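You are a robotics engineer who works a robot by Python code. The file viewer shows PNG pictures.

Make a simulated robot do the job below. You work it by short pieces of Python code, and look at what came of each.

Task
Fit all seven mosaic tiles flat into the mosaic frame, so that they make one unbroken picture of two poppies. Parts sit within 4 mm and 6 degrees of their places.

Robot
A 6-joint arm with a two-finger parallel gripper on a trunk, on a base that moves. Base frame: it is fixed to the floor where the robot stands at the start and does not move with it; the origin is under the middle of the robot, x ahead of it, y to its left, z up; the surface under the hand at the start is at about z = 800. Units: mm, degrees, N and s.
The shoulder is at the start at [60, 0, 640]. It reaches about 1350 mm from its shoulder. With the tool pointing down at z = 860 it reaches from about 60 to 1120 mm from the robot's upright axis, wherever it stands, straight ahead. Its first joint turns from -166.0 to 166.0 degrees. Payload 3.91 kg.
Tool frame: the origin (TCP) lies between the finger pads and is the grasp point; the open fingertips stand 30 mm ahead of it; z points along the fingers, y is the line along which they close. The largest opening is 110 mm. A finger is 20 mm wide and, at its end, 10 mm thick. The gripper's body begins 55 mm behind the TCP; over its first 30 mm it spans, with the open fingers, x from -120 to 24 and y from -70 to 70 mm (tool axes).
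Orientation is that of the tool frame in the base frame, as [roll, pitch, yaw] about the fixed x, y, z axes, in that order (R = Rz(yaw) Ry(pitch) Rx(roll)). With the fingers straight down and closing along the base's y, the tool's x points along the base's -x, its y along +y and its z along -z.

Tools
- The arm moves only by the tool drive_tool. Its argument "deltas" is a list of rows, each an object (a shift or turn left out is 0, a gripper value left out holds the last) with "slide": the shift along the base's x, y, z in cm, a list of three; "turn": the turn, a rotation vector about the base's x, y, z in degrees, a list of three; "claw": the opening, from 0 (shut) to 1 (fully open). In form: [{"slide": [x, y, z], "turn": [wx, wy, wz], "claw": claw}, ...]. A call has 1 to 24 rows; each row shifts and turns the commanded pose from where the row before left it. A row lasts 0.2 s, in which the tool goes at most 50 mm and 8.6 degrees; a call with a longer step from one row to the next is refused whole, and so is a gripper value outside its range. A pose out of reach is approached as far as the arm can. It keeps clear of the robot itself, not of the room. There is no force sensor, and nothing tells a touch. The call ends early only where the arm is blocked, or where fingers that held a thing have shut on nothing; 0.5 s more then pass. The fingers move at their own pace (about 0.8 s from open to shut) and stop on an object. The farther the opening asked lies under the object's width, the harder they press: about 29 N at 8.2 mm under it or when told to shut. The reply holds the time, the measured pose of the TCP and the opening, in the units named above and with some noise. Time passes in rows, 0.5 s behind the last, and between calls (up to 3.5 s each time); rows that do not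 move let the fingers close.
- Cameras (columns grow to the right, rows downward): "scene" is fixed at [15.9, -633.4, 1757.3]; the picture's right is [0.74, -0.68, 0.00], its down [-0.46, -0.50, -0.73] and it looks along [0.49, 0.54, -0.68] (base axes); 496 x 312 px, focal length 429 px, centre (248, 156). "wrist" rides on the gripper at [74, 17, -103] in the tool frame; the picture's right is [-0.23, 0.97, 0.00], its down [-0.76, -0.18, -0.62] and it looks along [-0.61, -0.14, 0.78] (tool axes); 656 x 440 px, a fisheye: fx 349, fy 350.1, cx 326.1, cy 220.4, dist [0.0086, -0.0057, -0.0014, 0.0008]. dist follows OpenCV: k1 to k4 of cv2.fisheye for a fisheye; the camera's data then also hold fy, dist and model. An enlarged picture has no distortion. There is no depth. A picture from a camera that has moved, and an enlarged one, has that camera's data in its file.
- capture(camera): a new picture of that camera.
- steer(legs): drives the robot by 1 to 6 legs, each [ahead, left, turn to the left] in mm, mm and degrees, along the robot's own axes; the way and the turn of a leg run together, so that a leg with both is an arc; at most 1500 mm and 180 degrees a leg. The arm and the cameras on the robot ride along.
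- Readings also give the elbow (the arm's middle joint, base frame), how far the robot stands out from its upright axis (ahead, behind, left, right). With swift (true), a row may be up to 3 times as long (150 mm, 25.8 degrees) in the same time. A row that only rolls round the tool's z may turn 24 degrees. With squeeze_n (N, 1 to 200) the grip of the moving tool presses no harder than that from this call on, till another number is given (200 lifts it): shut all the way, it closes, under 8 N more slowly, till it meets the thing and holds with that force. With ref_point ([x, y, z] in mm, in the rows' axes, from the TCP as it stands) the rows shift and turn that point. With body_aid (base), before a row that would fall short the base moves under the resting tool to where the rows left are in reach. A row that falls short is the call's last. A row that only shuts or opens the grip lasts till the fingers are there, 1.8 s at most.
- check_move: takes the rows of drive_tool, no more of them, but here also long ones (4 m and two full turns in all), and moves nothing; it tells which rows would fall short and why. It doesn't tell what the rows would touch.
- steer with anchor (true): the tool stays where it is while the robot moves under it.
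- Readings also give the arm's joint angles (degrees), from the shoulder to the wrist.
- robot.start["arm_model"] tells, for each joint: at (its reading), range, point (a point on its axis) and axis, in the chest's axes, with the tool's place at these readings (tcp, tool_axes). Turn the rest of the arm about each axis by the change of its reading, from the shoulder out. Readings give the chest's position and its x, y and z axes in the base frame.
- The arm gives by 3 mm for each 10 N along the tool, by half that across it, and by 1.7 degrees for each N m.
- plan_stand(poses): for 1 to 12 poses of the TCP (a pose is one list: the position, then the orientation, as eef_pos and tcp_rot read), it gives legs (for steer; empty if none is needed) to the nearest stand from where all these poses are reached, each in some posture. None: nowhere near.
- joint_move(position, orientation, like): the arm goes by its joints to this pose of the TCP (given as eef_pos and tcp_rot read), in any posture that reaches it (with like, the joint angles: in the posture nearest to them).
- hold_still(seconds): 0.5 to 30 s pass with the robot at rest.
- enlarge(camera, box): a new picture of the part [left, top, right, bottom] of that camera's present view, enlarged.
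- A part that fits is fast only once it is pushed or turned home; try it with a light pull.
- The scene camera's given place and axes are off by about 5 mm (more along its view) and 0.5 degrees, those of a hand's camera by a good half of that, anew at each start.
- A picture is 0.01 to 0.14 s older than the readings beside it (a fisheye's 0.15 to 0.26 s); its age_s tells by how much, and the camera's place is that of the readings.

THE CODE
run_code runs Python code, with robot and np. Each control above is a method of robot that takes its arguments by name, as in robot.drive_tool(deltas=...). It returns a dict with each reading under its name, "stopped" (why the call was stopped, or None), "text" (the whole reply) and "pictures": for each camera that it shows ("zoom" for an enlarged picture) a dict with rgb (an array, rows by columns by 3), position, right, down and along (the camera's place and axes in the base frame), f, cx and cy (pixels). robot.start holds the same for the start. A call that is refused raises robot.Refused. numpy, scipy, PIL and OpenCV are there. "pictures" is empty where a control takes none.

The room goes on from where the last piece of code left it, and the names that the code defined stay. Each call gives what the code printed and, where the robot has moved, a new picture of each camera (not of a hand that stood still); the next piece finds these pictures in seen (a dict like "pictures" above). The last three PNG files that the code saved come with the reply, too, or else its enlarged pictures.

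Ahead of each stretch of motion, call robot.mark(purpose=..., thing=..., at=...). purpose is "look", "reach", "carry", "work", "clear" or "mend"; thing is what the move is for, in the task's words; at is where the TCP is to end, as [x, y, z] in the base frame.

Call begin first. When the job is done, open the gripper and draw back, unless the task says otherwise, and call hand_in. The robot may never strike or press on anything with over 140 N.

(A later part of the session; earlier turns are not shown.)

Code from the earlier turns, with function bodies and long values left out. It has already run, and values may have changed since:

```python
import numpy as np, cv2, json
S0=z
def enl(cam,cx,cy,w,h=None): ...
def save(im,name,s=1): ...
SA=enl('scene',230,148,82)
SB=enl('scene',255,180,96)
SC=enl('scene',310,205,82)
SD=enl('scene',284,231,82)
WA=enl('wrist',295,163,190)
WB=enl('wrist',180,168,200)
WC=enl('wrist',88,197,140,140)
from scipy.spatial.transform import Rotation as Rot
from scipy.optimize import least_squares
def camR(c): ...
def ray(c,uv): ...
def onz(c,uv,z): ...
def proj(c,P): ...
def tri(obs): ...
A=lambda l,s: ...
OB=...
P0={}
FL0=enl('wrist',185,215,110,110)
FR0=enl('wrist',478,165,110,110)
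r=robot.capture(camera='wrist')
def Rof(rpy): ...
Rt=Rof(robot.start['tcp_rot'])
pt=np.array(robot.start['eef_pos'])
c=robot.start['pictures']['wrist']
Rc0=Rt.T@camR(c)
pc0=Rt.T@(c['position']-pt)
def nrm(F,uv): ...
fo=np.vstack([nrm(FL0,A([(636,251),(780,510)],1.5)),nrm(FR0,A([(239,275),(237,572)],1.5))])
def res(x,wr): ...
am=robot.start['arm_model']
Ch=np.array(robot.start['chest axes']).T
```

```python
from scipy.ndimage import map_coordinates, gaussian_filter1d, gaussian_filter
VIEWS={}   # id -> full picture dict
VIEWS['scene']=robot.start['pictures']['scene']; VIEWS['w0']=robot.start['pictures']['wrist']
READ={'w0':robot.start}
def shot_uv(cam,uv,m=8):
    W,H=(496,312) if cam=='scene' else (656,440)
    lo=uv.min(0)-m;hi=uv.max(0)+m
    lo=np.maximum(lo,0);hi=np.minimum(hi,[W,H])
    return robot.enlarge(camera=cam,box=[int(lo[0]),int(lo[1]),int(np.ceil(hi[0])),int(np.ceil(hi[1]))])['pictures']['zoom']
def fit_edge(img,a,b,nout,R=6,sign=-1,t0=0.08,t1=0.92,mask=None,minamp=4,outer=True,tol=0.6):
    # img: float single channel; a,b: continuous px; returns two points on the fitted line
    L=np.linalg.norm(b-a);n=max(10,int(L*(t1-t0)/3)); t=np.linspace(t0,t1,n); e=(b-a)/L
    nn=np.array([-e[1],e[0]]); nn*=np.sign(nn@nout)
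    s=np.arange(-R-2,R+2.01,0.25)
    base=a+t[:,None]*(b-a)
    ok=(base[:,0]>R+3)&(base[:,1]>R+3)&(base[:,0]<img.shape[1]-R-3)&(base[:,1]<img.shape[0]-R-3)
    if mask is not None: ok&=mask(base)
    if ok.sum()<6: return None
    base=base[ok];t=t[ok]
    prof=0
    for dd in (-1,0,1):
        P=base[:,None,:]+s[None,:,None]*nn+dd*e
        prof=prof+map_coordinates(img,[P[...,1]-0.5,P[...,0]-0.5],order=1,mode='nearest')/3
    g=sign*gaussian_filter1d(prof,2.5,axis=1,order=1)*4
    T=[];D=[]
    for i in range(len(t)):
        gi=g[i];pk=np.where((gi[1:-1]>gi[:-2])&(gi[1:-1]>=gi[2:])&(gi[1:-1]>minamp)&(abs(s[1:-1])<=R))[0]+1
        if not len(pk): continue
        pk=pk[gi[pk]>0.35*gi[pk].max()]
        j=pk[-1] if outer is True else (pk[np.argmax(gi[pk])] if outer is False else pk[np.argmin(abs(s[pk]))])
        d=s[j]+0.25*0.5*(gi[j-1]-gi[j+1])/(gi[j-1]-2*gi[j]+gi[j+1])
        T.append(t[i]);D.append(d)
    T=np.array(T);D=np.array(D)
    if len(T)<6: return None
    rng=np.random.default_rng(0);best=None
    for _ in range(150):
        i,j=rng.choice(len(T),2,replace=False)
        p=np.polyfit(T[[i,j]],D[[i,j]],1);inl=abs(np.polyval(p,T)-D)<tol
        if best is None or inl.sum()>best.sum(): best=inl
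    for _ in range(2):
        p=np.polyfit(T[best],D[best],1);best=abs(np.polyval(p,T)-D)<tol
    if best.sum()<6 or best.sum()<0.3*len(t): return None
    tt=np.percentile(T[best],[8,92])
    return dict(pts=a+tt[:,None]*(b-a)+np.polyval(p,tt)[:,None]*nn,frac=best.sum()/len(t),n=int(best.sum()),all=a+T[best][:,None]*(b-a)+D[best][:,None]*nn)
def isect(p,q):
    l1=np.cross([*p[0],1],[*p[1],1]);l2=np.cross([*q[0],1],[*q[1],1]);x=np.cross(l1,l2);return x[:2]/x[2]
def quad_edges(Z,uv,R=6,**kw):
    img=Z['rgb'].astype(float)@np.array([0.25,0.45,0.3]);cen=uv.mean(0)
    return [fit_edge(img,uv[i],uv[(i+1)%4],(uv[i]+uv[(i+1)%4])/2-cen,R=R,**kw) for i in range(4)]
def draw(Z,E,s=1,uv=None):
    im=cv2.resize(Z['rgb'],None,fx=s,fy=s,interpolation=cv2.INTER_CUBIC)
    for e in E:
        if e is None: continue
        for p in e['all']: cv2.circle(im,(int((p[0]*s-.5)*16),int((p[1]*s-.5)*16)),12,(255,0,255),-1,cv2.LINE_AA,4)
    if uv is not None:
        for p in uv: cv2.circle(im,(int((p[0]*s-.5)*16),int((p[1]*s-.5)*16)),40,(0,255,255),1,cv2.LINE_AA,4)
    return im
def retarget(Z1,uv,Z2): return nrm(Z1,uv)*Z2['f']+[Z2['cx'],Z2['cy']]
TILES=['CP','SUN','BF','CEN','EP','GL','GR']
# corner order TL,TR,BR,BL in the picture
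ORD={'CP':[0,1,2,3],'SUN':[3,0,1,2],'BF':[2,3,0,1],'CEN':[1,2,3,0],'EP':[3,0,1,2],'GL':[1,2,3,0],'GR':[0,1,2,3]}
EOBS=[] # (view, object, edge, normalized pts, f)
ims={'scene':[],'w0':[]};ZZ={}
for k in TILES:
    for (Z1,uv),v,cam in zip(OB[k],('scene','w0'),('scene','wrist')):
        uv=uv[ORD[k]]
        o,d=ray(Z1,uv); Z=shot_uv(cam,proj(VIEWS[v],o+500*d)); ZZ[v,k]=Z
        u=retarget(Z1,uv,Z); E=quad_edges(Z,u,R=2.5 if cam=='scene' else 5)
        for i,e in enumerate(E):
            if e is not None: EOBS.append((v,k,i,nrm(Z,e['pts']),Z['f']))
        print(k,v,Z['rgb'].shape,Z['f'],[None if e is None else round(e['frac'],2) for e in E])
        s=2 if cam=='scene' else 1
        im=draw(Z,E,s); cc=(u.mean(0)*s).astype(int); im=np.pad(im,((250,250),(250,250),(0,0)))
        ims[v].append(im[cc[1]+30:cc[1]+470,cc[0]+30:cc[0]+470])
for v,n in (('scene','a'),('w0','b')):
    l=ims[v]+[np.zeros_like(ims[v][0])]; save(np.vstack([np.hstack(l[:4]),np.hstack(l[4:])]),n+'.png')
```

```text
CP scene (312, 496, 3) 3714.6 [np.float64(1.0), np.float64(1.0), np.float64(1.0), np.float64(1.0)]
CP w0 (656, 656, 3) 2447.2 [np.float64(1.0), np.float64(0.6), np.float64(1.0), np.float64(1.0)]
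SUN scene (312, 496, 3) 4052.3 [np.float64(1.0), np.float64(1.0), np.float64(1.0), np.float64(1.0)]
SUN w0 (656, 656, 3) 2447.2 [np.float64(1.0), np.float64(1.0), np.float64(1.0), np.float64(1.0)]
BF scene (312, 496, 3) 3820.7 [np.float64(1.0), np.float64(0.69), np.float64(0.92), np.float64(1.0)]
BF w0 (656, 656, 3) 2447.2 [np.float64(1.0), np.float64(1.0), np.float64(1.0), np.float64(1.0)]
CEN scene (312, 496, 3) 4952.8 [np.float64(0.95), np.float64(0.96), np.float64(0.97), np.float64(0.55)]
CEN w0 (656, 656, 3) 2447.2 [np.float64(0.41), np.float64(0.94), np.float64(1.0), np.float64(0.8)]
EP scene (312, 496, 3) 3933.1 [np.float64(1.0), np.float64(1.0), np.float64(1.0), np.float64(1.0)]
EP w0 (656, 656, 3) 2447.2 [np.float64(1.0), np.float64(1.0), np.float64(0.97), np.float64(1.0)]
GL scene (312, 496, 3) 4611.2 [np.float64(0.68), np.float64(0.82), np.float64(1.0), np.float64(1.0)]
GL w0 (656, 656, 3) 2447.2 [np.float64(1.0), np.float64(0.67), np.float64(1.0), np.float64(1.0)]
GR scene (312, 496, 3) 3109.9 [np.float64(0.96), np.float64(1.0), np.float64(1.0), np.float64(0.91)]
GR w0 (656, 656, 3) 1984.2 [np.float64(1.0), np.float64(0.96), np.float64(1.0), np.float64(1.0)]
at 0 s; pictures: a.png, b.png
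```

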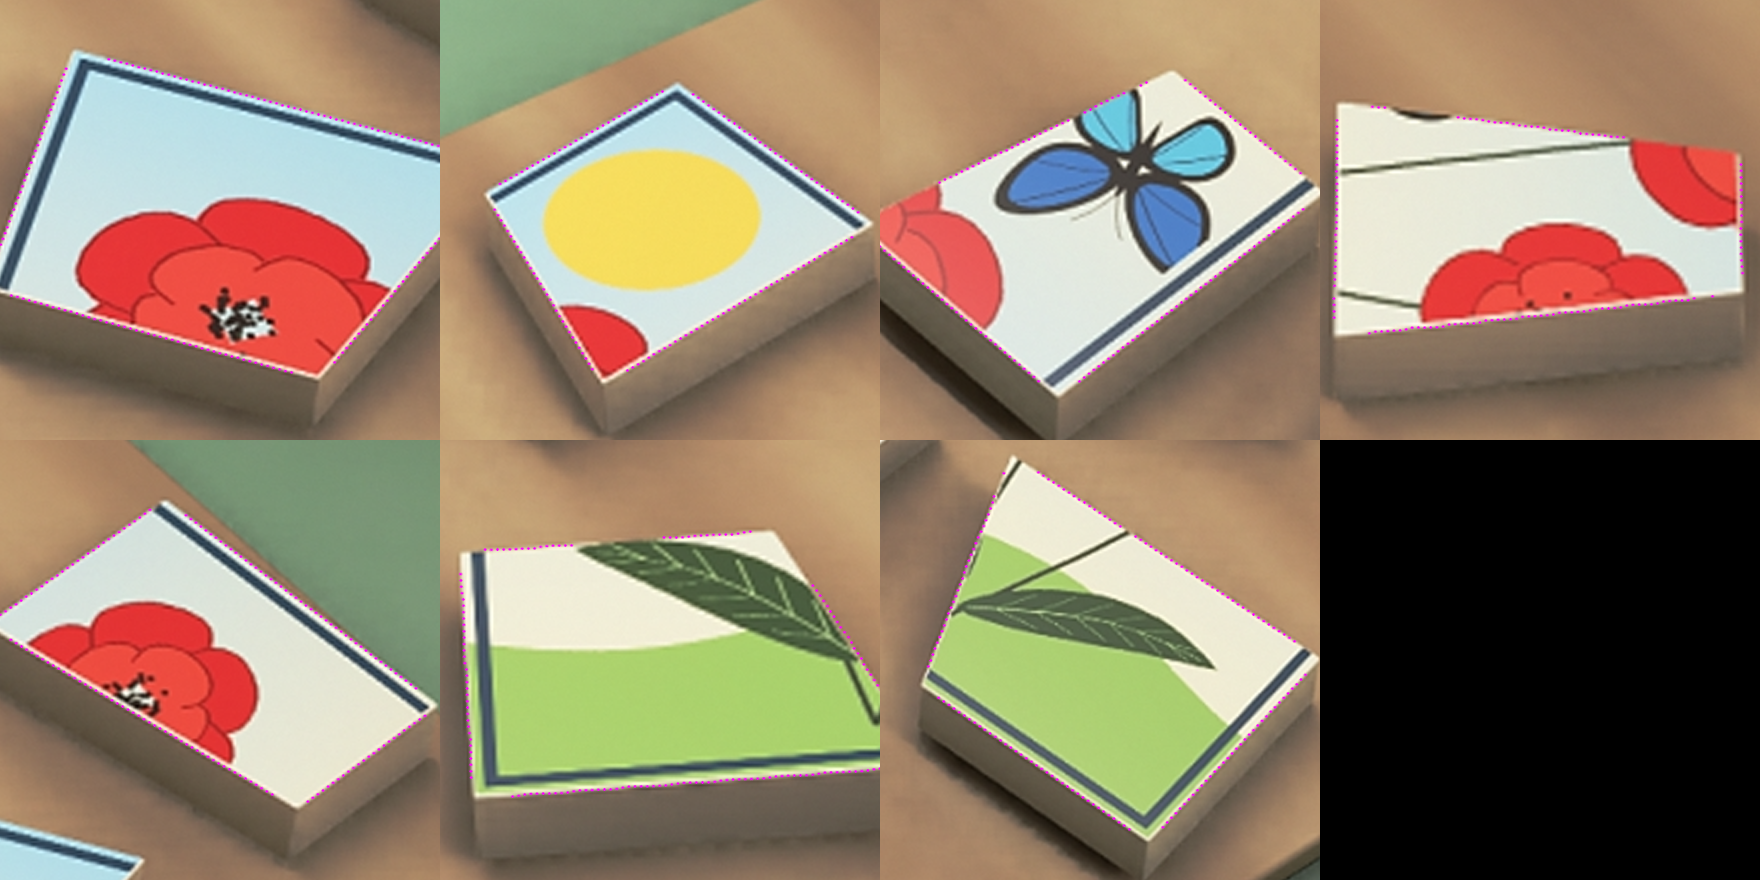

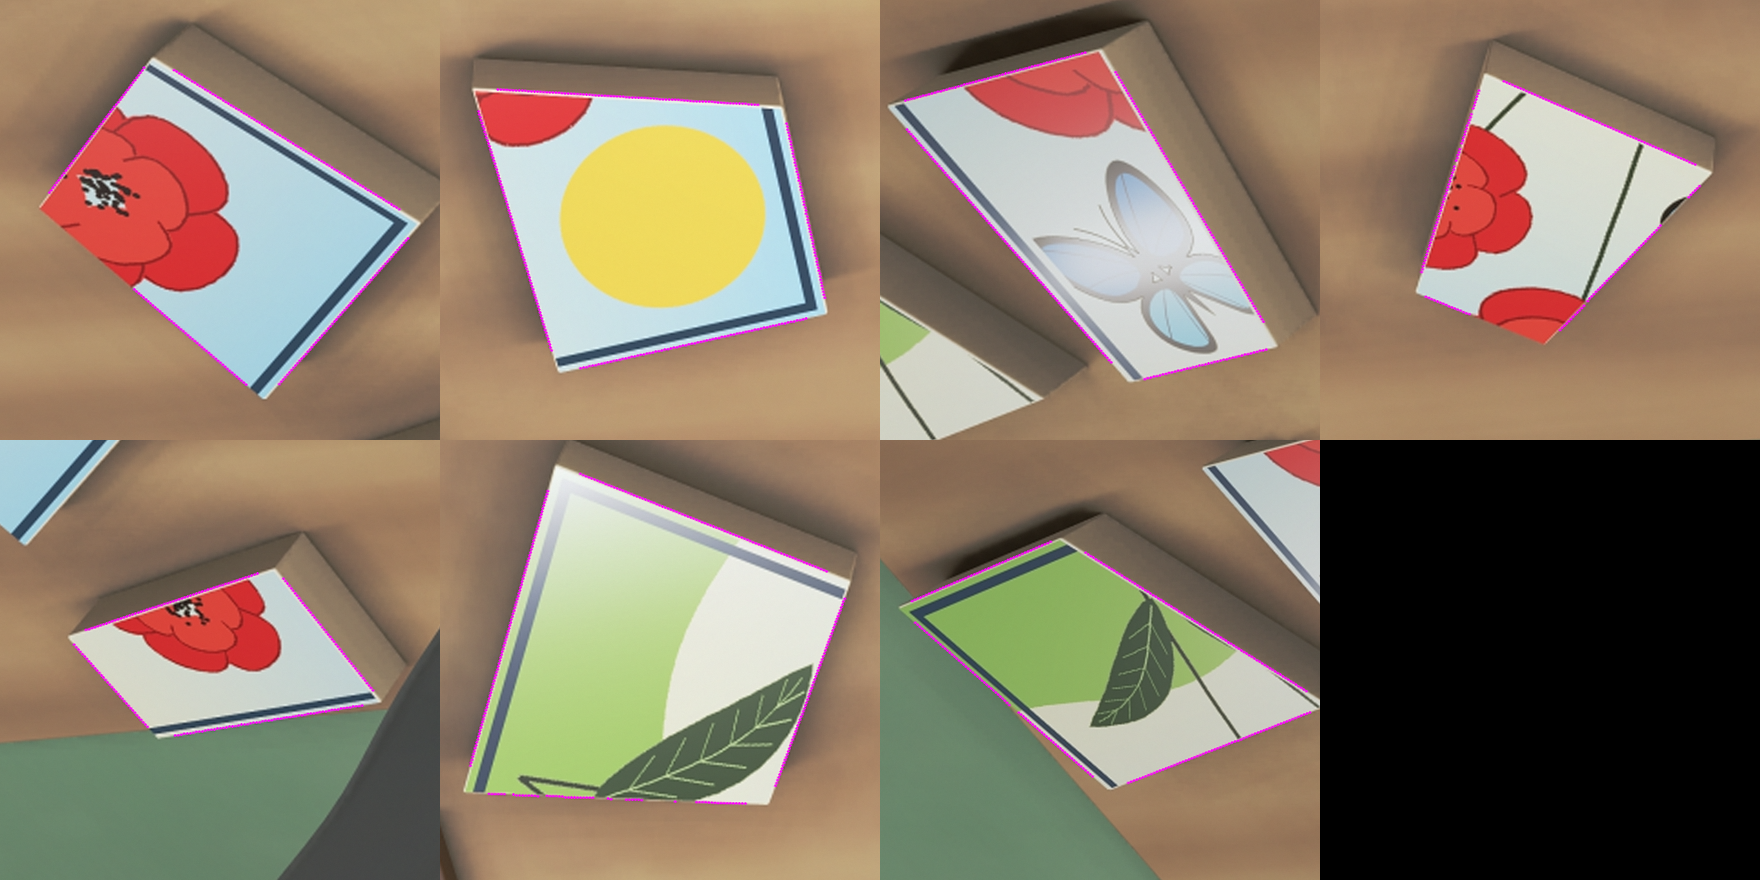

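```python
# point observations: (view, name, normalized, f, sigma_px)
POBS=[]
# frame corners TL,TR,BR,BL with picture-up = +x  (TL = +x,+y)
def addp(v,Z,name,uv,s,sig=0.7): POBS.append((v,name,nrm(Z,A(uv,s)),Z['f'],sig))
for i,uv in enumerate([(611,8),(924,292),(368,594),(72,273)]): addp('scene',SB,('FO',i),uv,2)
for i,uv in enumerate([(603,54),(851,282),(385,533),(145,281)]): addp('scene',SB,('FI',i),uv,2)
for i,uv in {2:(232,339),3:(684,288),0:(845,767)}.items(): addp('w0',WB,('FO',i),uv,1.5)
for i,uv in {2:(300,379),3:(654,339),0:(798,742)}.items(): addp('w0',WB,('FI',i),uv,1.5)
FOBS=[(110.0,sx,sy,fo[i]) for i,(sx,sy) in enumerate([(1,-1),(-1,-1),(1,1),(-1,1)])]
PAR={'ws':np.array([-0.72,2.43,8.42,-0.26,0.04,0.19]),'sc':np.zeros(6),'fw':np.array([9.6]),'zt':np.array([818.]),'dec':np.array([0.3]),
     'frame':np.array([649,18,-97.,122,169,152,199,818,5]),'v_w0':np.zeros(6)}
# tile local frame: origin on mid-height, x right, y up; shape = (h, xTL, xTR, xBR) and xBL so that the x's sum to 0
for k in TILES:
    P=P0[k][ORD[k]][:,:2]; ex=(P[1]-P[0])+(P[2]-P[3]); th=np.arctan2(ex[1],ex[0]); cen=P.mean(0)
    L=(P-cen)@np.array([[np.cos(th),-np.sin(th)],[np.sin(th),np.cos(th)]])
    PAR['s_'+k]=np.array([L[:2,1].mean()*2,L[0,0],L[1,0],L[2,0]]); PAR['p_'+k]=np.r_[cen,np.degrees(th)]
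def R2(d): a=np.radians(d); return np.array([[np.cos(a),-np.sin(a)],[np.sin(a),np.cos(a)]])
def shape(k,p=None):
    h,a,b,c_=(p or PAR)['s_'+k.split('@')[0]]; return np.array([[a,h/2],[b,h/2],[c_,-h/2],[-a-b-c_,-h/2]])
SQ=np.array([[-1,1],[1,1],[1,-1],[-1,-1]])/2
def corners(k,p=None):
    p=p or PAR
    if k in('FO','FI','FF'):
        f=p['frame']; L=SQ*(f[5:7] if k=='FO' else f[3:5]); pose=f[:3]; z=f[7]-(f[8] if k=='FF' else 0)
    else:
        L=shape(k,p);pose=p['p_'+k];z=p['zp'][0] if '@' in k else p['zt'][0]
    return np.c_[L@R2(pose[2]).T+pose[:2],np.full(4,z)]
def rv(d): return Rot.from_rotvec(np.radians(d)).as_matrix()
_CR={}
def toolpose(v,p=None):
    p=p or PAR
    if v not in _CR: _CR[v]=camR(VIEWS[v])
    R=_CR[v]@Rc0.T; t=VIEWS[v]['position']-R@pc0; d=p.get('v_'+v,np.zeros(6))
    return t+d[:3],rv(d[3:])@R
def campose(v,p=None):
    p=p or PAR
    if v=='scene':
        if v not in _CR: _CR[v]=camR(VIEWS[v])
        return VIEWS[v]['position']+p['sc'][:3],rv(p['sc'][3:])@_CR[v]
    t,R=toolpose(v,p); return t+R@(pc0+p['ws'][:3]),R@rv(p['ws'][3:])@Rc0
def fix(v,Z=None):
    Z=dict(Z if Z is not None else VIEWS[v]);t,R=campose(v);Z.update(position=t,right=R[:,0],down=R[:,1],along=R[:,2]);return Z
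VS=np.array([.3,.3,.3,.06,.06,.06])
def resid(p,detail=False,only=None):
    cp={};co={};r=[];lab=[]
    for v,k,i,n,f in EOBS:
        if only and not only(v,k): continue
        if v not in cp: cp[v]=campose(v,p)
        if k not in co: co[k]=corners(k,p)
        t,R=cp[v];C=co[k];a=C[i]-t;b=C[(i+1)%4]-t
        if k[0]!='F' and a[0]*b[1]-a[1]*b[0]<0: a[2]+=p['dec'][0];b[2]+=p['dec'][0]
        l=np.array([a[1]*b[2]-a[2]*b[1],a[2]*b[0]-a[0]*b[2],a[0]*b[1]-a[1]*b[0]])@R
        d=(n@l[:2]+l[2])/np.hypot(l[0],l[1]); dist=((a+b)/2)@R[:,2]
        r+=list(d/np.hypot(0.3/min(f,2500),0.06/dist));lab+=[(v,k,i)]*2
    for v,(k,i),n,f,sig in POBS:
        if only and not only(v,k): continue
        if v not in cp: cp[v]=campose(v,p)
        if k not in co: co[k]=corners(k,p)
        t,R=cp[v];q=(co[k][i]-t)@R;r+=list((q[:2]/q[2]-n)*f/sig);lab+=[(v,k,i,'pt')]*2
    Rw=rv(p['ws'][3:])@Rc0
    for g,sx,sy,n in FOBS:
        q=(np.array([sx*p['fw'][0],sy*g/2,30])-pc0-p['ws'][:3])@Rw;r+=list((q[:2]/q[2]-n)*1600/2.0);lab+=[('finger',g,sx,sy)]*2
    pr=list(p['ws']/[4,4,5,.3,.3,.3])+list(p['sc']/[7,7,7,.5,.5,.5])+[(p['frame'][8]-5)/2,(p['dec'][0]-.3)/.2]
    for k in p:
        if k.startswith('v_'): pr+=list(p[k]/VS)
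    if detail: return np.array(r),lab
    r=np.array(r); r=np.sign(r)*np.sqrt(8*(np.sqrt(1+r*r/4)-1))
    return np.r_[r,pr]
def solve(keys=None,only=None,show=4):
    keys=keys or list(PAR);sz=np.cumsum([0]+[len(PAR[k]) for k in keys])
    def un(x): q=dict(PAR);q.update({k:x[sz[i]:sz[i+1]].copy() for i,k in enumerate(keys)});return q
    x0=np.concatenate([PAR[k] for k in keys]).astype(float)
    s=least_squares(lambda d:resid(un(x0+d-1),only=only),np.ones(len(x0)),diff_step=1e-4,max_nfev=25,x_scale='jac',ftol=1e-5)
    PAR.update(un(x0+s.x-1));r,lab=resid(PAR,True,only)
    print('rms',round(float(np.sqrt((r**2).mean())),2),[(lab[i],round(float(r[i]),1)) for i in np.argsort(-abs(r))[:show]])
    sd=np.sqrt(np.diag(np.linalg.pinv(s.jac.T@s.jac))); return {k:sd[sz[i]:sz[i+1]] for i,k in enumerate(keys)}
import time;t0=time.time()
solve();SDV=solve();print(time.time()-t0)
for k in PAR: print(k,PAR[k],SDV[k])
for k in TILES: L=shape(k); print(k,'top',round(L[1,0]-L[0,0],2),'bot',round(L[2,0]-L[3,0],2),'h',round(2*L[0,1],2),'Ldx',round(L[0,0]-L[3,0],2),'Rdx',round(L[1,0]-L[2,0],2))
```

```text
rms 0.42 [(('scene', 'FI', 2, 'pt'), -2.8), (('scene', 'GL', 1), -1.7), (('scene', 'FI', 2, 'pt'), 1.5), (('scene', 'FO', 3, 'pt'), -1.1)]
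rms 0.42 [(('scene', 'FI', 2, 'pt'), -2.8), (('scene', 'GL', 1), -1.7), (('scene', 'FI', 2, 'pt'), 1.5), (('scene', 'FO', 3, 'pt'), -1.1)]
1.7432196140289307
ws [-0.514  2.294  8.481 -0.306 -0.04   0.166] [0.229 0.292 0.246 0.077 0.082 0.101]
sc [ 2.918 -2.614 -2.405  0.035 -0.224  0.187] [3.332 5.81  3.83  0.061 0.064 0.117]
fw [9.608] [0.102]
zt [818.231] [2.652]
dec [0.183] [0.087]
frame [652.503  21.927 -96.924 121.422 169.446 152.168 200.115 817.865   5.   ] [1.388 1.671 0.133 0.824 1.1   0.993 1.278 2.651 2.   ]
v_w0 [-0.005  0.005  0.005  0.009 -0.003 -0.006] [0.3   0.3   0.3   0.058 0.059 0.059]
s_CP [ 54.148 -32.131  40.911  23.314] [0.341 0.231 0.295 0.213]
p_CP [ 659.225 -161.223  -62.088] [1.571 2.767 0.145]
s_SUN [ 54.182 -18.094  27.012  26.978] [0.35  0.158 0.213 0.203]
p_SUN [679.213 254.258   1.117] [1.467 0.533 0.165]
s_BF [ 57.981 -19.466  25.475  13.581] [0.365 0.177 0.207 0.157]
p_BF [ 567.755 -133.061   90.292] [1.132 2.586 0.184]
s_CEN [ 58.093 -14.587  15.84   24.735] [0.375 0.169 0.175 0.207]
p_CEN [ 734.96   156.588 -131.87 ] [1.813 0.96  0.222]
s_EP [ 58.157 -23.235  18.71   18.788] [0.377 0.218 0.198 0.204]
p_EP [ 742.86  -165.377   -1.861] [2.014 2.815 0.25 ]
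s_GL [ 53.085 -28.526  18.648  38.412] [0.342 0.206 0.162 0.264]
p_GL [618.645 164.589 -36.302] [1.122 0.836 0.155]
s_GR [ 53.025 -40.393  30.621  30.565] [0.335 0.288 0.229 0.229]
p_GR [ 574.249 -214.27   -83.587] [1.269 3.078 0.15 ]
CP top 73.04 bot 55.41 h 54.15 Ldx -0.04 Rdx 17.6
SUN top 45.11 bot 62.87 h 54.18 Ldx 17.8 Rdx 0.03
BF top 44.94 bot 33.17 h 57.98 Ldx 0.12 Rdx 11.89
CEN top 30.43 bot 50.72 h 58.09 Ldx 11.4 Rdx -8.89
EP top 41.94 bot 33.05 h 58.16 Ldx -8.97 Rdx -0.08
GL top 47.17 bot 66.95 h 53.09 Ldx 0.01 Rdx -19.76
GR top 71.01 bot 51.36 h 53.03 Ldx -19.6 Rdx 0.06
at 0 s; pictures: none, as the robot has not moved
```

```python
def layout(gv=0.9):
    W,H=PAR['frame'][3:5];T={}
    hh=lambda k:PAR['s_'+k][0]
    yt=H/2-gv-(hh('CP')+hh('SUN'))/4; yb=-H/2+gv+(hh('GL')+hh('GR'))/4
    ym=((yt-hh('CP')/2)+(yb+hh('GL')/2))/2
    for row,y in ((['CP','SUN'],yt),(['BF','CEN','EP'],ym),(['GL','GR'],yb)):
        w=[shape(k)[1:3,0].mean()*2 for k in row];g=(W-sum(w))/(len(row)+1);x=-W/2+g
        for k,ww in zip(row,w): T[k]=np.array([x+ww/2,y]);x+=ww+g
    return T
LAY=layout();print(LAY)
S=5;gx,gy=np.meshgrid((np.arange(130*S)+.5)/S-65,90-(np.arange(180*S)+.5)/S);out=np.zeros(gx.shape+(3,),np.uint8)
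for k in TILES:
    Z=fix('scene',ZZ['scene',k]);L=np.stack([gx,gy],-1)-LAY[k];pp=PAR['p_'+k]
    Wd=np.dstack([L@R2(pp[2]).T+pp[:2],np.full(gx.shape,PAR['zt'][0])]);u=proj(Z,Wd).astype(np.float32)-.5
    im=cv2.remap(Z['rgb'],u[...,0],u[...,1],cv2.INTER_LINEAR);m=np.zeros(gx.shape,np.uint8);q=shape(k)+LAY[k]
    cv2.fillPoly(m,[np.round(np.c_[(q[:,0]+65)*S,(90-q[:,1])*S]).astype(np.int32)],1);out[m>0]=im[m>0]
save(out,'a.png')
def Rdown(d): return Rof([180,0,180+d])
CMD={'p':np.array(robot.start['eef_pos'],float),'R':Rof(robot.start['tcp_rot']),'d':0.0,'g':110.}
def path_rows(pts,d1,g1=None,vmax=42,wmax=7.8,rot_span=(0,1),g_span=(0,0.8),nmin=2,R1=None):
    # pts: Bezier control points after the present one
    from math import comb
    C=np.vstack([CMD['p']]+[np.asarray(q,float) for q in pts]);m=len(C)-1;u=np.linspace(0,1,400)
    B=sum(comb(m,i)*((1-u)**(m-i)*u**i)[:,None]*C[i] for i in range(m+1))
    dd=d1-CMD['d']
    def ease(t,a=0.25):
        t=np.clip(t,0,1);v=1/(1-a)
        return np.where(t<a,v*t*t/(2*a),np.where(t>1-a,1-v*(1-t)**2/(2*a),v*(t-a/2)))
    for n in range(nmin,60):
        t=np.arange(n+1)/n;s=ease(t);P=np.stack([np.interp(s,u,B[:,j]) for j in range(3)],1)
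        a=ease((t-rot_span[0])/(rot_span[1]-rot_span[0]),0.15)
        if np.linalg.norm(np.diff(P,axis=0),axis=1).max()<=vmax and abs(np.diff(a)*dd).max()<=wmax: break
    R1=Rdown(d1) if R1 is None else R1
    ex=Rot.from_matrix(R1@(rv([0,0,dd])@CMD['R']).T).as_rotvec(degrees=True)
    Rs=[rv(ex*x)@rv([0,0,dd*x])@CMD['R'] for x in a];rows=[]
    for i in range(n):
        row={'slide':((P[i+1]-P[i])/10).tolist(),'turn':Rot.from_matrix(Rs[i+1]@Rs[i].T).as_rotvec(degrees=True).tolist()}
        if g1 is not None:
            x=float(np.clip((t[i+1]-g_span[0])/(g_span[1]-g_span[0]),0,1));row['claw']=float((CMD['g']+(g1-CMD['g'])*x)/110)
        rows.append(row)
    return rows,dict(p=C[-1],R=R1,d=d1,g=CMD['g'] if g1 is None else g1)
LOG=[]
def run(plan,**kw):
    global LAST
    rows,end=plan
    for i in range(0,len(rows),24):
        LAST=robot.drive_tool(deltas=rows[i:i+24],**kw)
        if LAST['stopped']: print(LAST['text']); raise RuntimeError('stopped')
    CMD.update(end);LOG.append((dict(CMD),LAST))
    print('cmd',CMD['p'],round(CMD['d'],2),'| read',LAST['eef_pos'],LAST['tcp_rot'],'gap',LAST['finger_gap'],'t',LAST['time'])
    return LAST
def grip_x(k):
    L=shape(k);x,y=L[:,0],L[:,1];cr=x*np.roll(y,-1)-np.roll(x,-1)*y
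    return float(((x+np.roll(x,-1))*cr).sum()/(3*cr.sum()))
def grasp_xy(k): pp=PAR['p_'+k]; return pp[:2]+R2(pp[2])@[grip_x(k),0]
print({k:round(grip_x(k),2) for k in TILES})
g=grasp_xy('SUN');zt=PAR['zt'][0]
plan=path_rows([[*g,zt+150],[*g,zt+60]],PAR['p_SUN'][2],70)
print(len(plan[0]),robot.check_move(deltas=plan[0])['text'])
```

```text
{'CP': array([-27.529,  56.741]), 'SUN': array([32.647, 56.741]), 'BF': array([-40.11 ,  -0.543]), 'CEN': array([ 0.779, -0.543]), 'EP': array([40.889, -0.543]), 'GL': array([-31.122, -57.296]), 'GR': array([ 29.059, -57.296])}
{'CP': 0.2, 'SUN': -0.24, 'BF': 0.15, 'CEN': -0.05, 'EP': -0.09, 'GL': 0.29, 'GR': -0.26}
13 every row is in reach
at 0 s; pictures: scene, wrist, a.png
```

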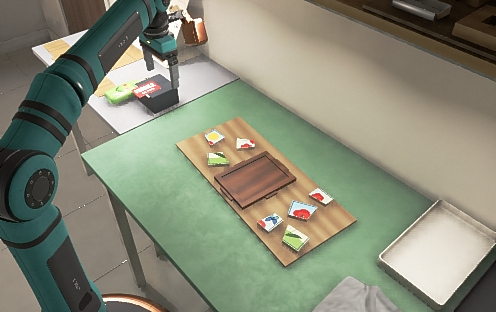

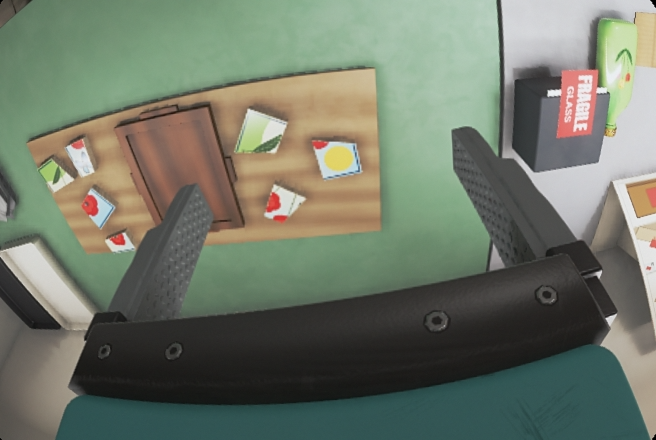

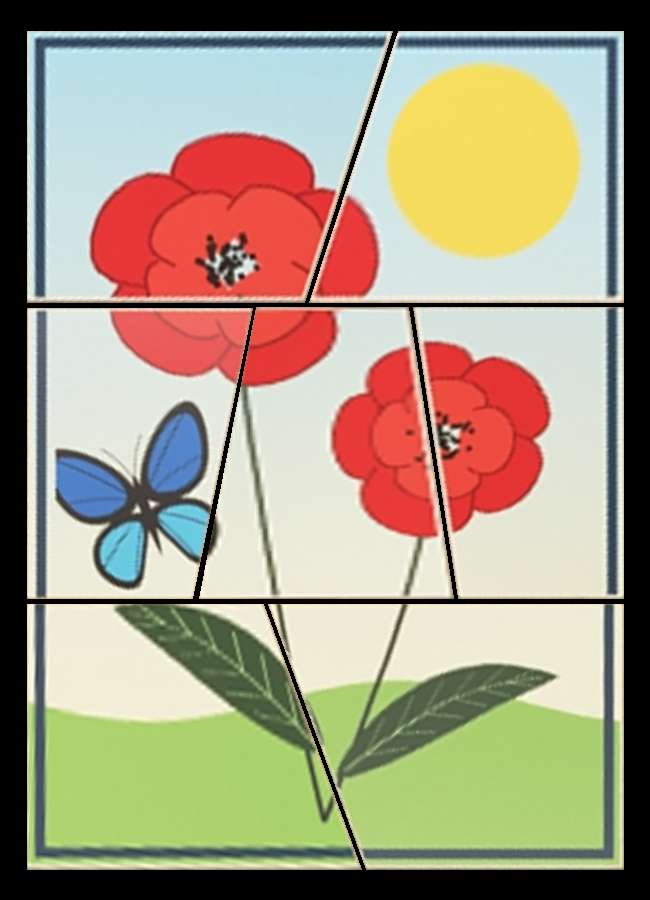

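```python
robot.mark(purpose='reach',thing='mosaic tile with the sun',at=[float(g[0]),float(g[1]),float(zt+25)])
r=run(plan);print(r['text'])
def newview(v):
    VIEWS[v]=robot.capture(camera='wrist')['pictures']['wrist'];PAR['v_'+v]=np.zeros(6);READ[v]=LAST;_CR.pop(v,None)
    t,R=toolpose(v);print('tool from cam',t,Rot.from_matrix(R).as_euler('xyz',degrees=True))
newview('w1')
c1=VIEWS['w1'];R1=Rof(r['tcp_rot']);print(R1.T@(c1['position']-r['eef_pos']),R1.T@camR(c1))
print({k:{a:b for a,b in v.items() if a!='rgb'} for k,v in r['pictures'].items()})
```

```text
cmd [678.968 254.253 878.231] 1.12 | read [678.8, 252.9, 879.6] [179.9, -0.1, -178.8] gap 71.0 t 4.0
time: 4.0
eef_pos: [678.8, 252.9, 879.6]
tcp_rot: [179.9, -0.1, -178.8]
finger_gap: 71.0
joint angles: [-22.2, 8.3, 0.0, 100.4, 0.1, 71.2, 21.1]
elbow: [178.7, 52.4, 1220.7]
joints allow a turn about the tool's z of: [150.0, -190.0]
robot x, y, heading: [-2.8, -3.1, 0.0]
stands out: [803.0, 305.0, 313.0, 305.0]
chest position: [62.3, 1.0, 639.1]
chest axes: [[1.0, 0.0, -0.0035], [0.0, 1.0, -0.0011], [0.0035, 0.0011, 1.0]]
tool from cam [678.836 253.74  880.594] [ 179.89    -0.217 -179.015]
[  73.36    16.318 -104.344] [[-0.23  -0.761 -0.606]
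 [ 0.973 -0.18  -0.144]
 [ 0.001 -0.623  0.782]]
{}
at 4 s; pictures: scene, wrist
```

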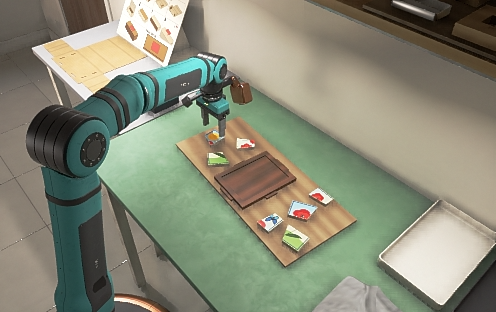

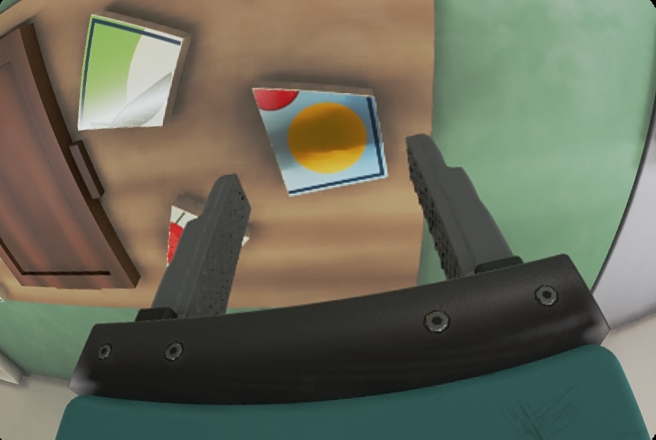

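```python
VS=np.array([.7,.7,.7,.15,.15,.15])
def fmask(v,Z,gap):
    t,R=toolpose(v);Zf=fix(v,Z);m=np.zeros(Z['rgb'].shape[:2],np.uint8)
    boxes=[]
    for s in(-1,1):
        boxes.append([(x,s*(gap/2+y),z) for x in(-10.6,10.6) for y in(-0.7,11) for z in(30.7,-5)])
        boxes.append([(x,s*(gap/2+y),z) for x in(-11.5,11.5) for y in(-0.7,18) for z in(3,-55)])
    boxes.append([(x,y,z) for x in(-30,24) for y in(-70,70) for z in(-52,-60)])
    for b in boxes:
        u=proj(Zf,np.array(b)@R.T+t);u=np.clip(u,-30000,30000)
        cv2.fillConvexPoly(m,cv2.convexHull(np.round(u).astype(np.int32)),1)
    return lambda P:m[np.clip(P[:,1].astype(int),0,m.shape[0]-1),np.clip(P[:,0].astype(int),0,m.shape[1]-1)]==0
def dense(C): return np.vstack([C+(np.roll(C,-1,0)-C)*t for t in(0,.25,.5,.75)])
def shot(v,P,m=12): return shot_uv('scene' if v=='scene' else 'wrist',proj(fix(v),P),m)
def tips(v,gap):
    t,R=toolpose(v);w=PAR['fw'][0];return np.array([[sx*w,sy*gap/2,30] for sx,sy in[(1,-1),(-1,-1),(1,1),(-1,1)]])@R.T+t
l=[]
for k in('SUN','GL'):
    Z=ZZ['w1',k]=shot('w1',dense(corners(k)));u=proj(fix('w1',Z),corners(k));l.append(draw(Z,[],1,u))
save(np.hstack(l),'a.png')
T=tips('w1',70);l=[]
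for nm,P in(('fl',T[:2]),('fr',T[2:])):
    Z=ZZ['w1',nm]=shot('w1',P,25);u=proj(fix('w1',Z),P);print(u,Z['f']);l.append(draw(Z,[],1,u))
save(np.hstack(l),'b.png')
Z=ZZ['scene','f1']=shot('scene',np.vstack([T,corners('SUN')]),4);u=proj(fix('scene',Z),T);print(u*3,Z['f']);save(draw(Z,[],3,u),'c.png')
```

```text
[[276.492 203.941]
 [393.837 459.932]] 2447.2
[[301.196 200.544]
 [328.572 481.393]] 2338.1
[[834.224 499.462]
 [968.738 421.875]
 [424.35  201.582]
 [558.175 127.99 ]] 4313.7
at 4 s; pictures: a.png, b.png, c.png
```

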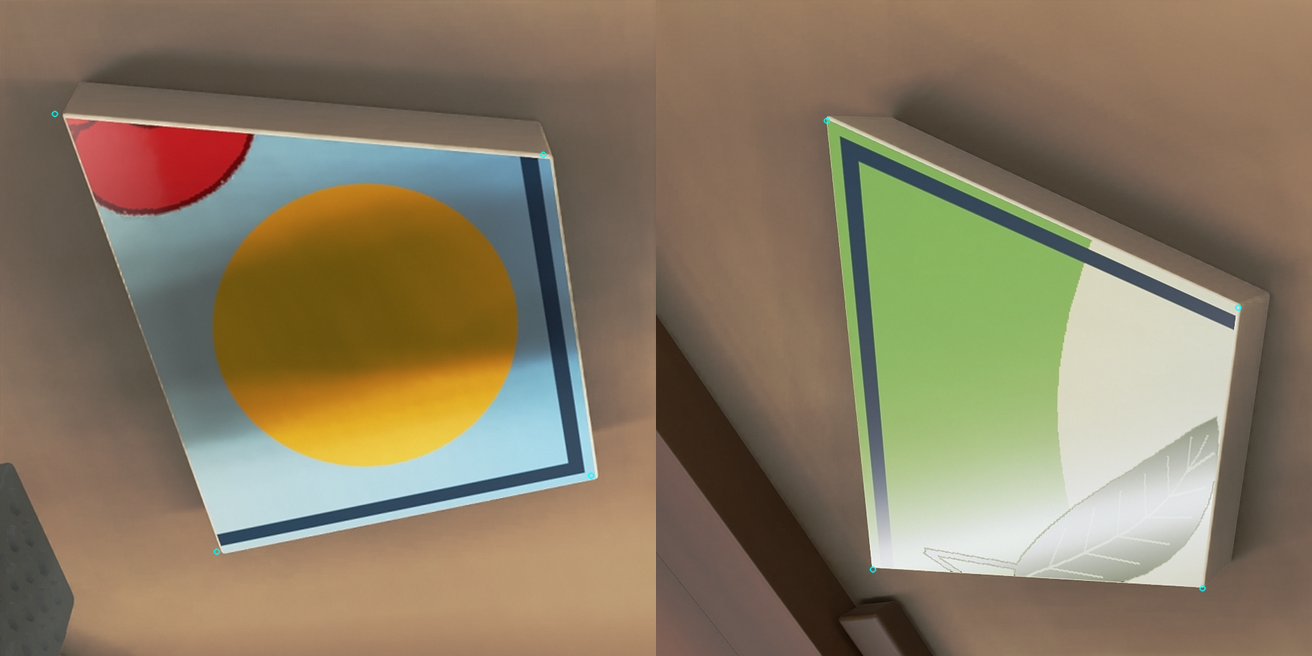

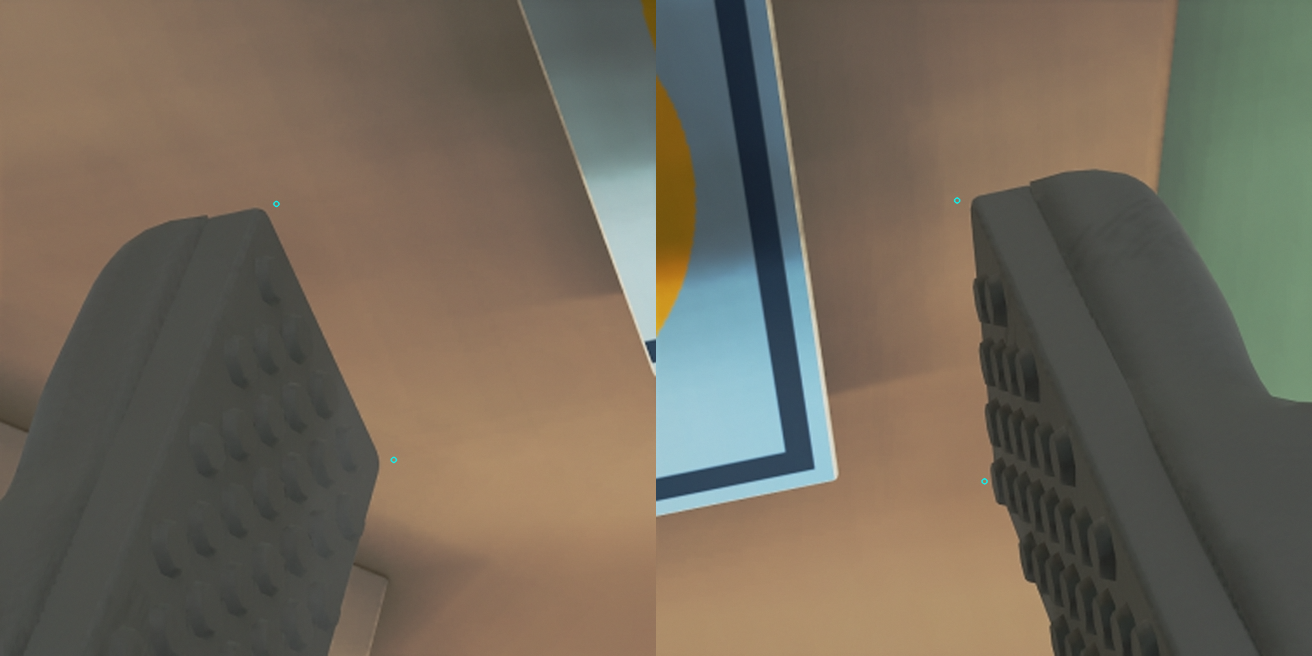

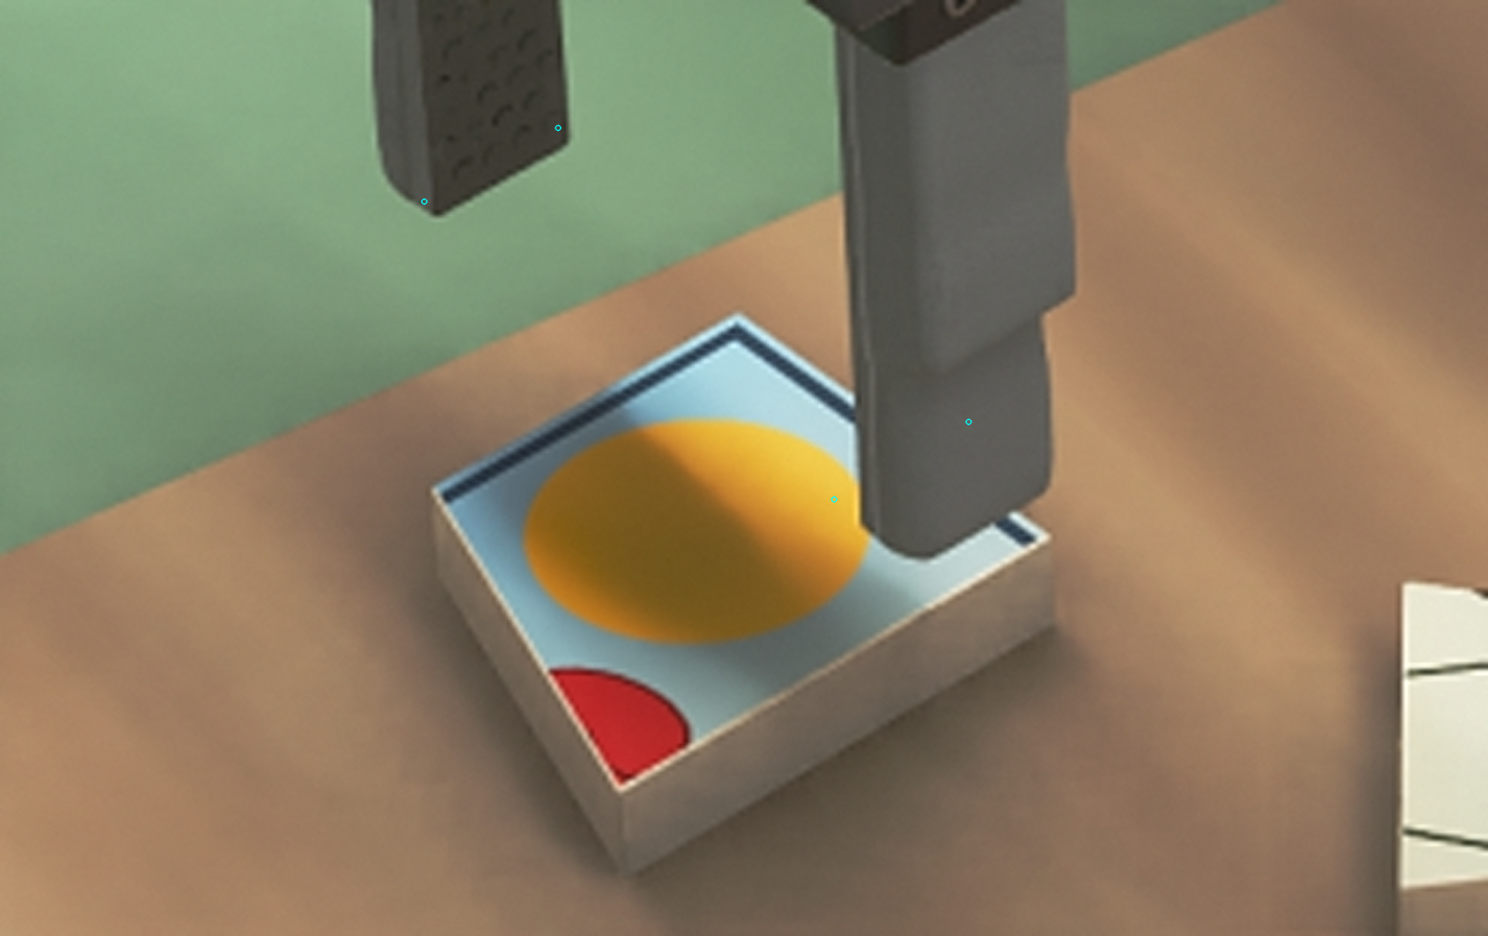

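```python
def measure(v,k,gap,Z=None,R=12,store=True,key=None,edges=range(4),**kw):
    key=key or k
    if Z is None: Z=ZZ.get((v,key))
    if Z is None: Z=ZZ[v,key]=shot(v,dense(corners(k)))
    u=proj(fix(v,Z),corners(k));m=fmask(v,Z,gap) if v!='scene' else None
    kw.setdefault('minamp',2.5)
    E=quad_edges(Z,u,R=R,mask=m,**kw)
    E=[e if i in edges else None for i,e in enumerate(E)]
    if store:
        EOBS[:]=[o for o in EOBS if not(o[0]==v and o[1]==k)]
        for i,e in enumerate(E):
            if e is not None: EOBS.append((v,k,i,nrm(Z,e['pts']),Z['f']))
    print(v,k,[None if e is None else round(float(e['frac']),2) for e in E])
    return draw(Z,E,1,u)
save(np.hstack([measure('w1','SUN',71),measure('w1','GL',71,R=6)]),'a.png')
PAR['fe']=np.array([0.8]);PAR['g_w0']=np.array([110.]);PAR['g_w1']=np.array([71.]);GAP={'w0':(110.,.1),'w1':(70.9,.4)}
f1=np.vstack([nrm(ZZ['w1','fl'],[(264,207),(381,462)]),nrm(ZZ['w1','fr'],[(314.5,198)])])
FOBS=[('w0',sx,sy,fo[i]) for i,(sx,sy) in enumerate([(1,-1),(-1,-1),(1,1),(-1,1)])]+[('w1',sx,sy,f1[i]) for i,(sx,sy) in enumerate([(1,-1),(-1,-1),(1,1)])]
fs=nrm(ZZ['scene','f1'],A([(437,218),(571,143),(861,524)],3))
SOBS=[('w1',sx,sy,fs[i]) for i,(sx,sy) in enumerate([(1,1),(-1,1),(1,-1)])]
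def resid(p,detail=False,only=None):
    cp={};co={};r=[];lab=[]
    for v,k,i,n,f in EOBS:
        if only and not only(v,k): continue
        if v not in cp: cp[v]=campose(v,p)
        if k not in co: co[k]=corners(k,p)
        t,R=cp[v];C=co[k];a=C[i]-t;b=C[(i+1)%4]-t
        if k[0]!='F' and a[0]*b[1]-a[1]*b[0]<0: a[2]+=p['dec'][0];b[2]+=p['dec'][0]
        l=np.array([a[1]*b[2]-a[2]*b[1],a[2]*b[0]-a[0]*b[2],a[0]*b[1]-a[1]*b[0]])@R
        d=(n@l[:2]+l[2])/np.hypot(l[0],l[1]); dist=((a+b)/2)@R[:,2]
        r+=list(d/np.hypot(0.3/min(f,2500),0.08/dist));lab+=[(v,k,i)]*2
    for v,(k,i),n,f,sig in POBS:
        if only and not only(v,k): continue
        if v not in cp: cp[v]=campose(v,p)
        if k not in co: co[k]=corners(k,p)
        t,R=cp[v];q=(co[k][i]-t)@R;r+=list((q[:2]/q[2]-n)*f/sig);lab+=[(v,k,i,'pt')]*2
    if not only:
        Rw=rv(p['ws'][3:])@Rc0
        tip=lambda v,sx,sy:np.array([sx*p['fw'][0],sy*(p['g_'+v][0]/2+p['fe'][0]),30])
        for v,sx,sy,n in FOBS:
            q=(tip(v,sx,sy)-pc0-p['ws'][:3])@Rw;r+=list((q[:2]/q[2]-n)*1600/1.5);lab+=[('finger',v,sx,sy)]*2
        ts,Rs=campose('scene',p)
        for v,sx,sy,n in SOBS:
            t,R=toolpose(v,p);q=(t+R@tip(v,sx,sy)-ts)@Rs;r+=list((q[:2]/q[2]-n)*2500/0.7);lab+=[('sfinger',v,sx,sy)]*2
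    pr=list(p['ws']/[4,4,5,.3,.3,.3])+list(p['sc']/[7,7,7,.5,.5,.5])+[(p['frame'][8]-5)/2,(p['dec'][0]-.3)/.2,(p['fe'][0]-.8)/.4]
    for v,(g_,s_) in GAP.items(): pr.append((p['g_'+v][0]-g_)/s_)
    for k in p:
        if k.startswith('v_'): pr+=list(p[k]/VS)
    if detail: return np.array(r),lab
    r=np.array(r); r=np.sign(r)*np.sqrt(4*np.log1p(r*r/4))
    return np.r_[r,pr]
solve();SDV=solve()
for k in PAR: print(k,PAR[k],SDV[k])
t,R=toolpose('w1');print(t,Rot.from_matrix(R).as_euler('xyz',degrees=True),'tip above tile',t[2]-30-PAR['zt'][0])
# tile thickness
def depth_of(Zf,P,uv): 
    s=least_squares(lambda h:proj(Zf,P-[0,0,h[0]])-uv,[10.]);return round(float(s.x[0]),2),s.fun
print(depth_of(fix('w1',ZZ['w1','SUN']),corners('SUN')[3],np.array([80,82])),depth_of(fix('w1',ZZ['w1','SUN']),corners('SUN')[0],np.array([541,121])),
      depth_of(fix('scene',ZZ['scene','f1']),corners('SUN')[3],A((627,876),3)))
Z=ZZ['w1','FTL']=shot('w1',np.vstack([corners('FI')[:2],corners('FO')[:1]]),15);save(draw(Z,[],1.5,proj(fix('w1',Z),np.vstack([corners(k) for k in('FI','FO','FF')]))),'b.png')
```

```text
w1 SUN [1.0, 1.0, 1.0, 1.0]
w1 GL [1.0, 1.0, 1.0, 1.0]
rms 0.42 [(('scene', 'FI', 2, 'pt'), -3.1), (('scene', 'GL', 1), -1.6), (('scene', 'FI', 2, 'pt'), 1.3), (('scene', 'FO', 3, 'pt'), -1.3)]
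rms 0.42 [(('scene', 'FI', 2, 'pt'), -3.1), (('scene', 'GL', 1), -1.6), (('scene', 'FI', 2, 'pt'), 1.3), (('scene', 'FO', 3, 'pt'), -1.3)]
ws [ 0.435  2.612  6.703 -0.281 -0.003  0.162] [0.388 0.342 0.467 0.107 0.12  0.081]
sc [ 2.737  0.766 -2.664  0.051 -0.242  0.169] [2.512 2.927 3.058 0.06  0.063 0.121]
fw [9.726] [0.069]
zt [821.228] [0.752]
dec [0.18] [0.092]
frame [650.846  23.374 -96.958 120.994 169.057 151.761 199.499 820.907   5.   ] [0.77  0.848 0.137 0.498 0.581 0.541 0.644 0.778 2.   ]
v_w0 [ 0.054  0.366  0.273  0.054 -0.03  -0.03 ] [0.55  0.537 0.605 0.104 0.114 0.1  ]
s_CP [ 53.994 -32.03   40.775  23.247] [0.167 0.166 0.205 0.187]
p_CP [ 657.499 -159.256  -62.106] [1.038 1.288 0.157]
s_SUN [ 53.986 -18.08   26.925  26.915] [0.162 0.106 0.131 0.124]
p_SUN [677.67  255.059   1.07 ] [0.598 0.542 0.155]
s_BF [ 57.819 -19.414  25.388  13.545] [0.179 0.156 0.176 0.155]
p_BF [ 566.303 -131.167   90.268] [0.968 1.206 0.208]
s_CEN [ 57.932 -14.553  15.799  24.678] [0.198 0.167 0.169 0.168]
p_CEN [ 733.187  157.616 -131.899] [0.709 0.65  0.248]
s_EP [ 57.974 -23.156  18.668  18.722] [0.214 0.196 0.183 0.196]
p_EP [ 740.888 -163.407   -1.868] [1.121 1.334 0.273]
s_GL [ 52.924 -28.448  18.623  38.265] [0.158 0.123 0.107 0.149]
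p_GL [617.182 165.614 -36.321] [0.584 0.579 0.156]
s_GR [ 52.874 -40.277  30.517  30.483] [0.169 0.201 0.17  0.171]
p_GR [ 572.745 -212.124  -83.61 ] [1.108 1.425 0.163]
v_w1 [-0.081 -0.364 -0.242 -0.052  0.013  0.057] [0.554 0.537 0.613 0.111 0.121 0.103]
fe [0.789] [0.193]
g_w0 [109.996] [0.098]
g_w1 [70.964] [0.219]
[678.755 253.376 880.352] [ 179.942   -0.231 -178.958] tip above tile 29.124097734623888
(12.5, array([-0.854, -0.486])) (12.55, array([-0.779,  0.282])) (12.01, array([-0.665,  0.05 ]))
at 4 s; pictures: a.png, b.png
```

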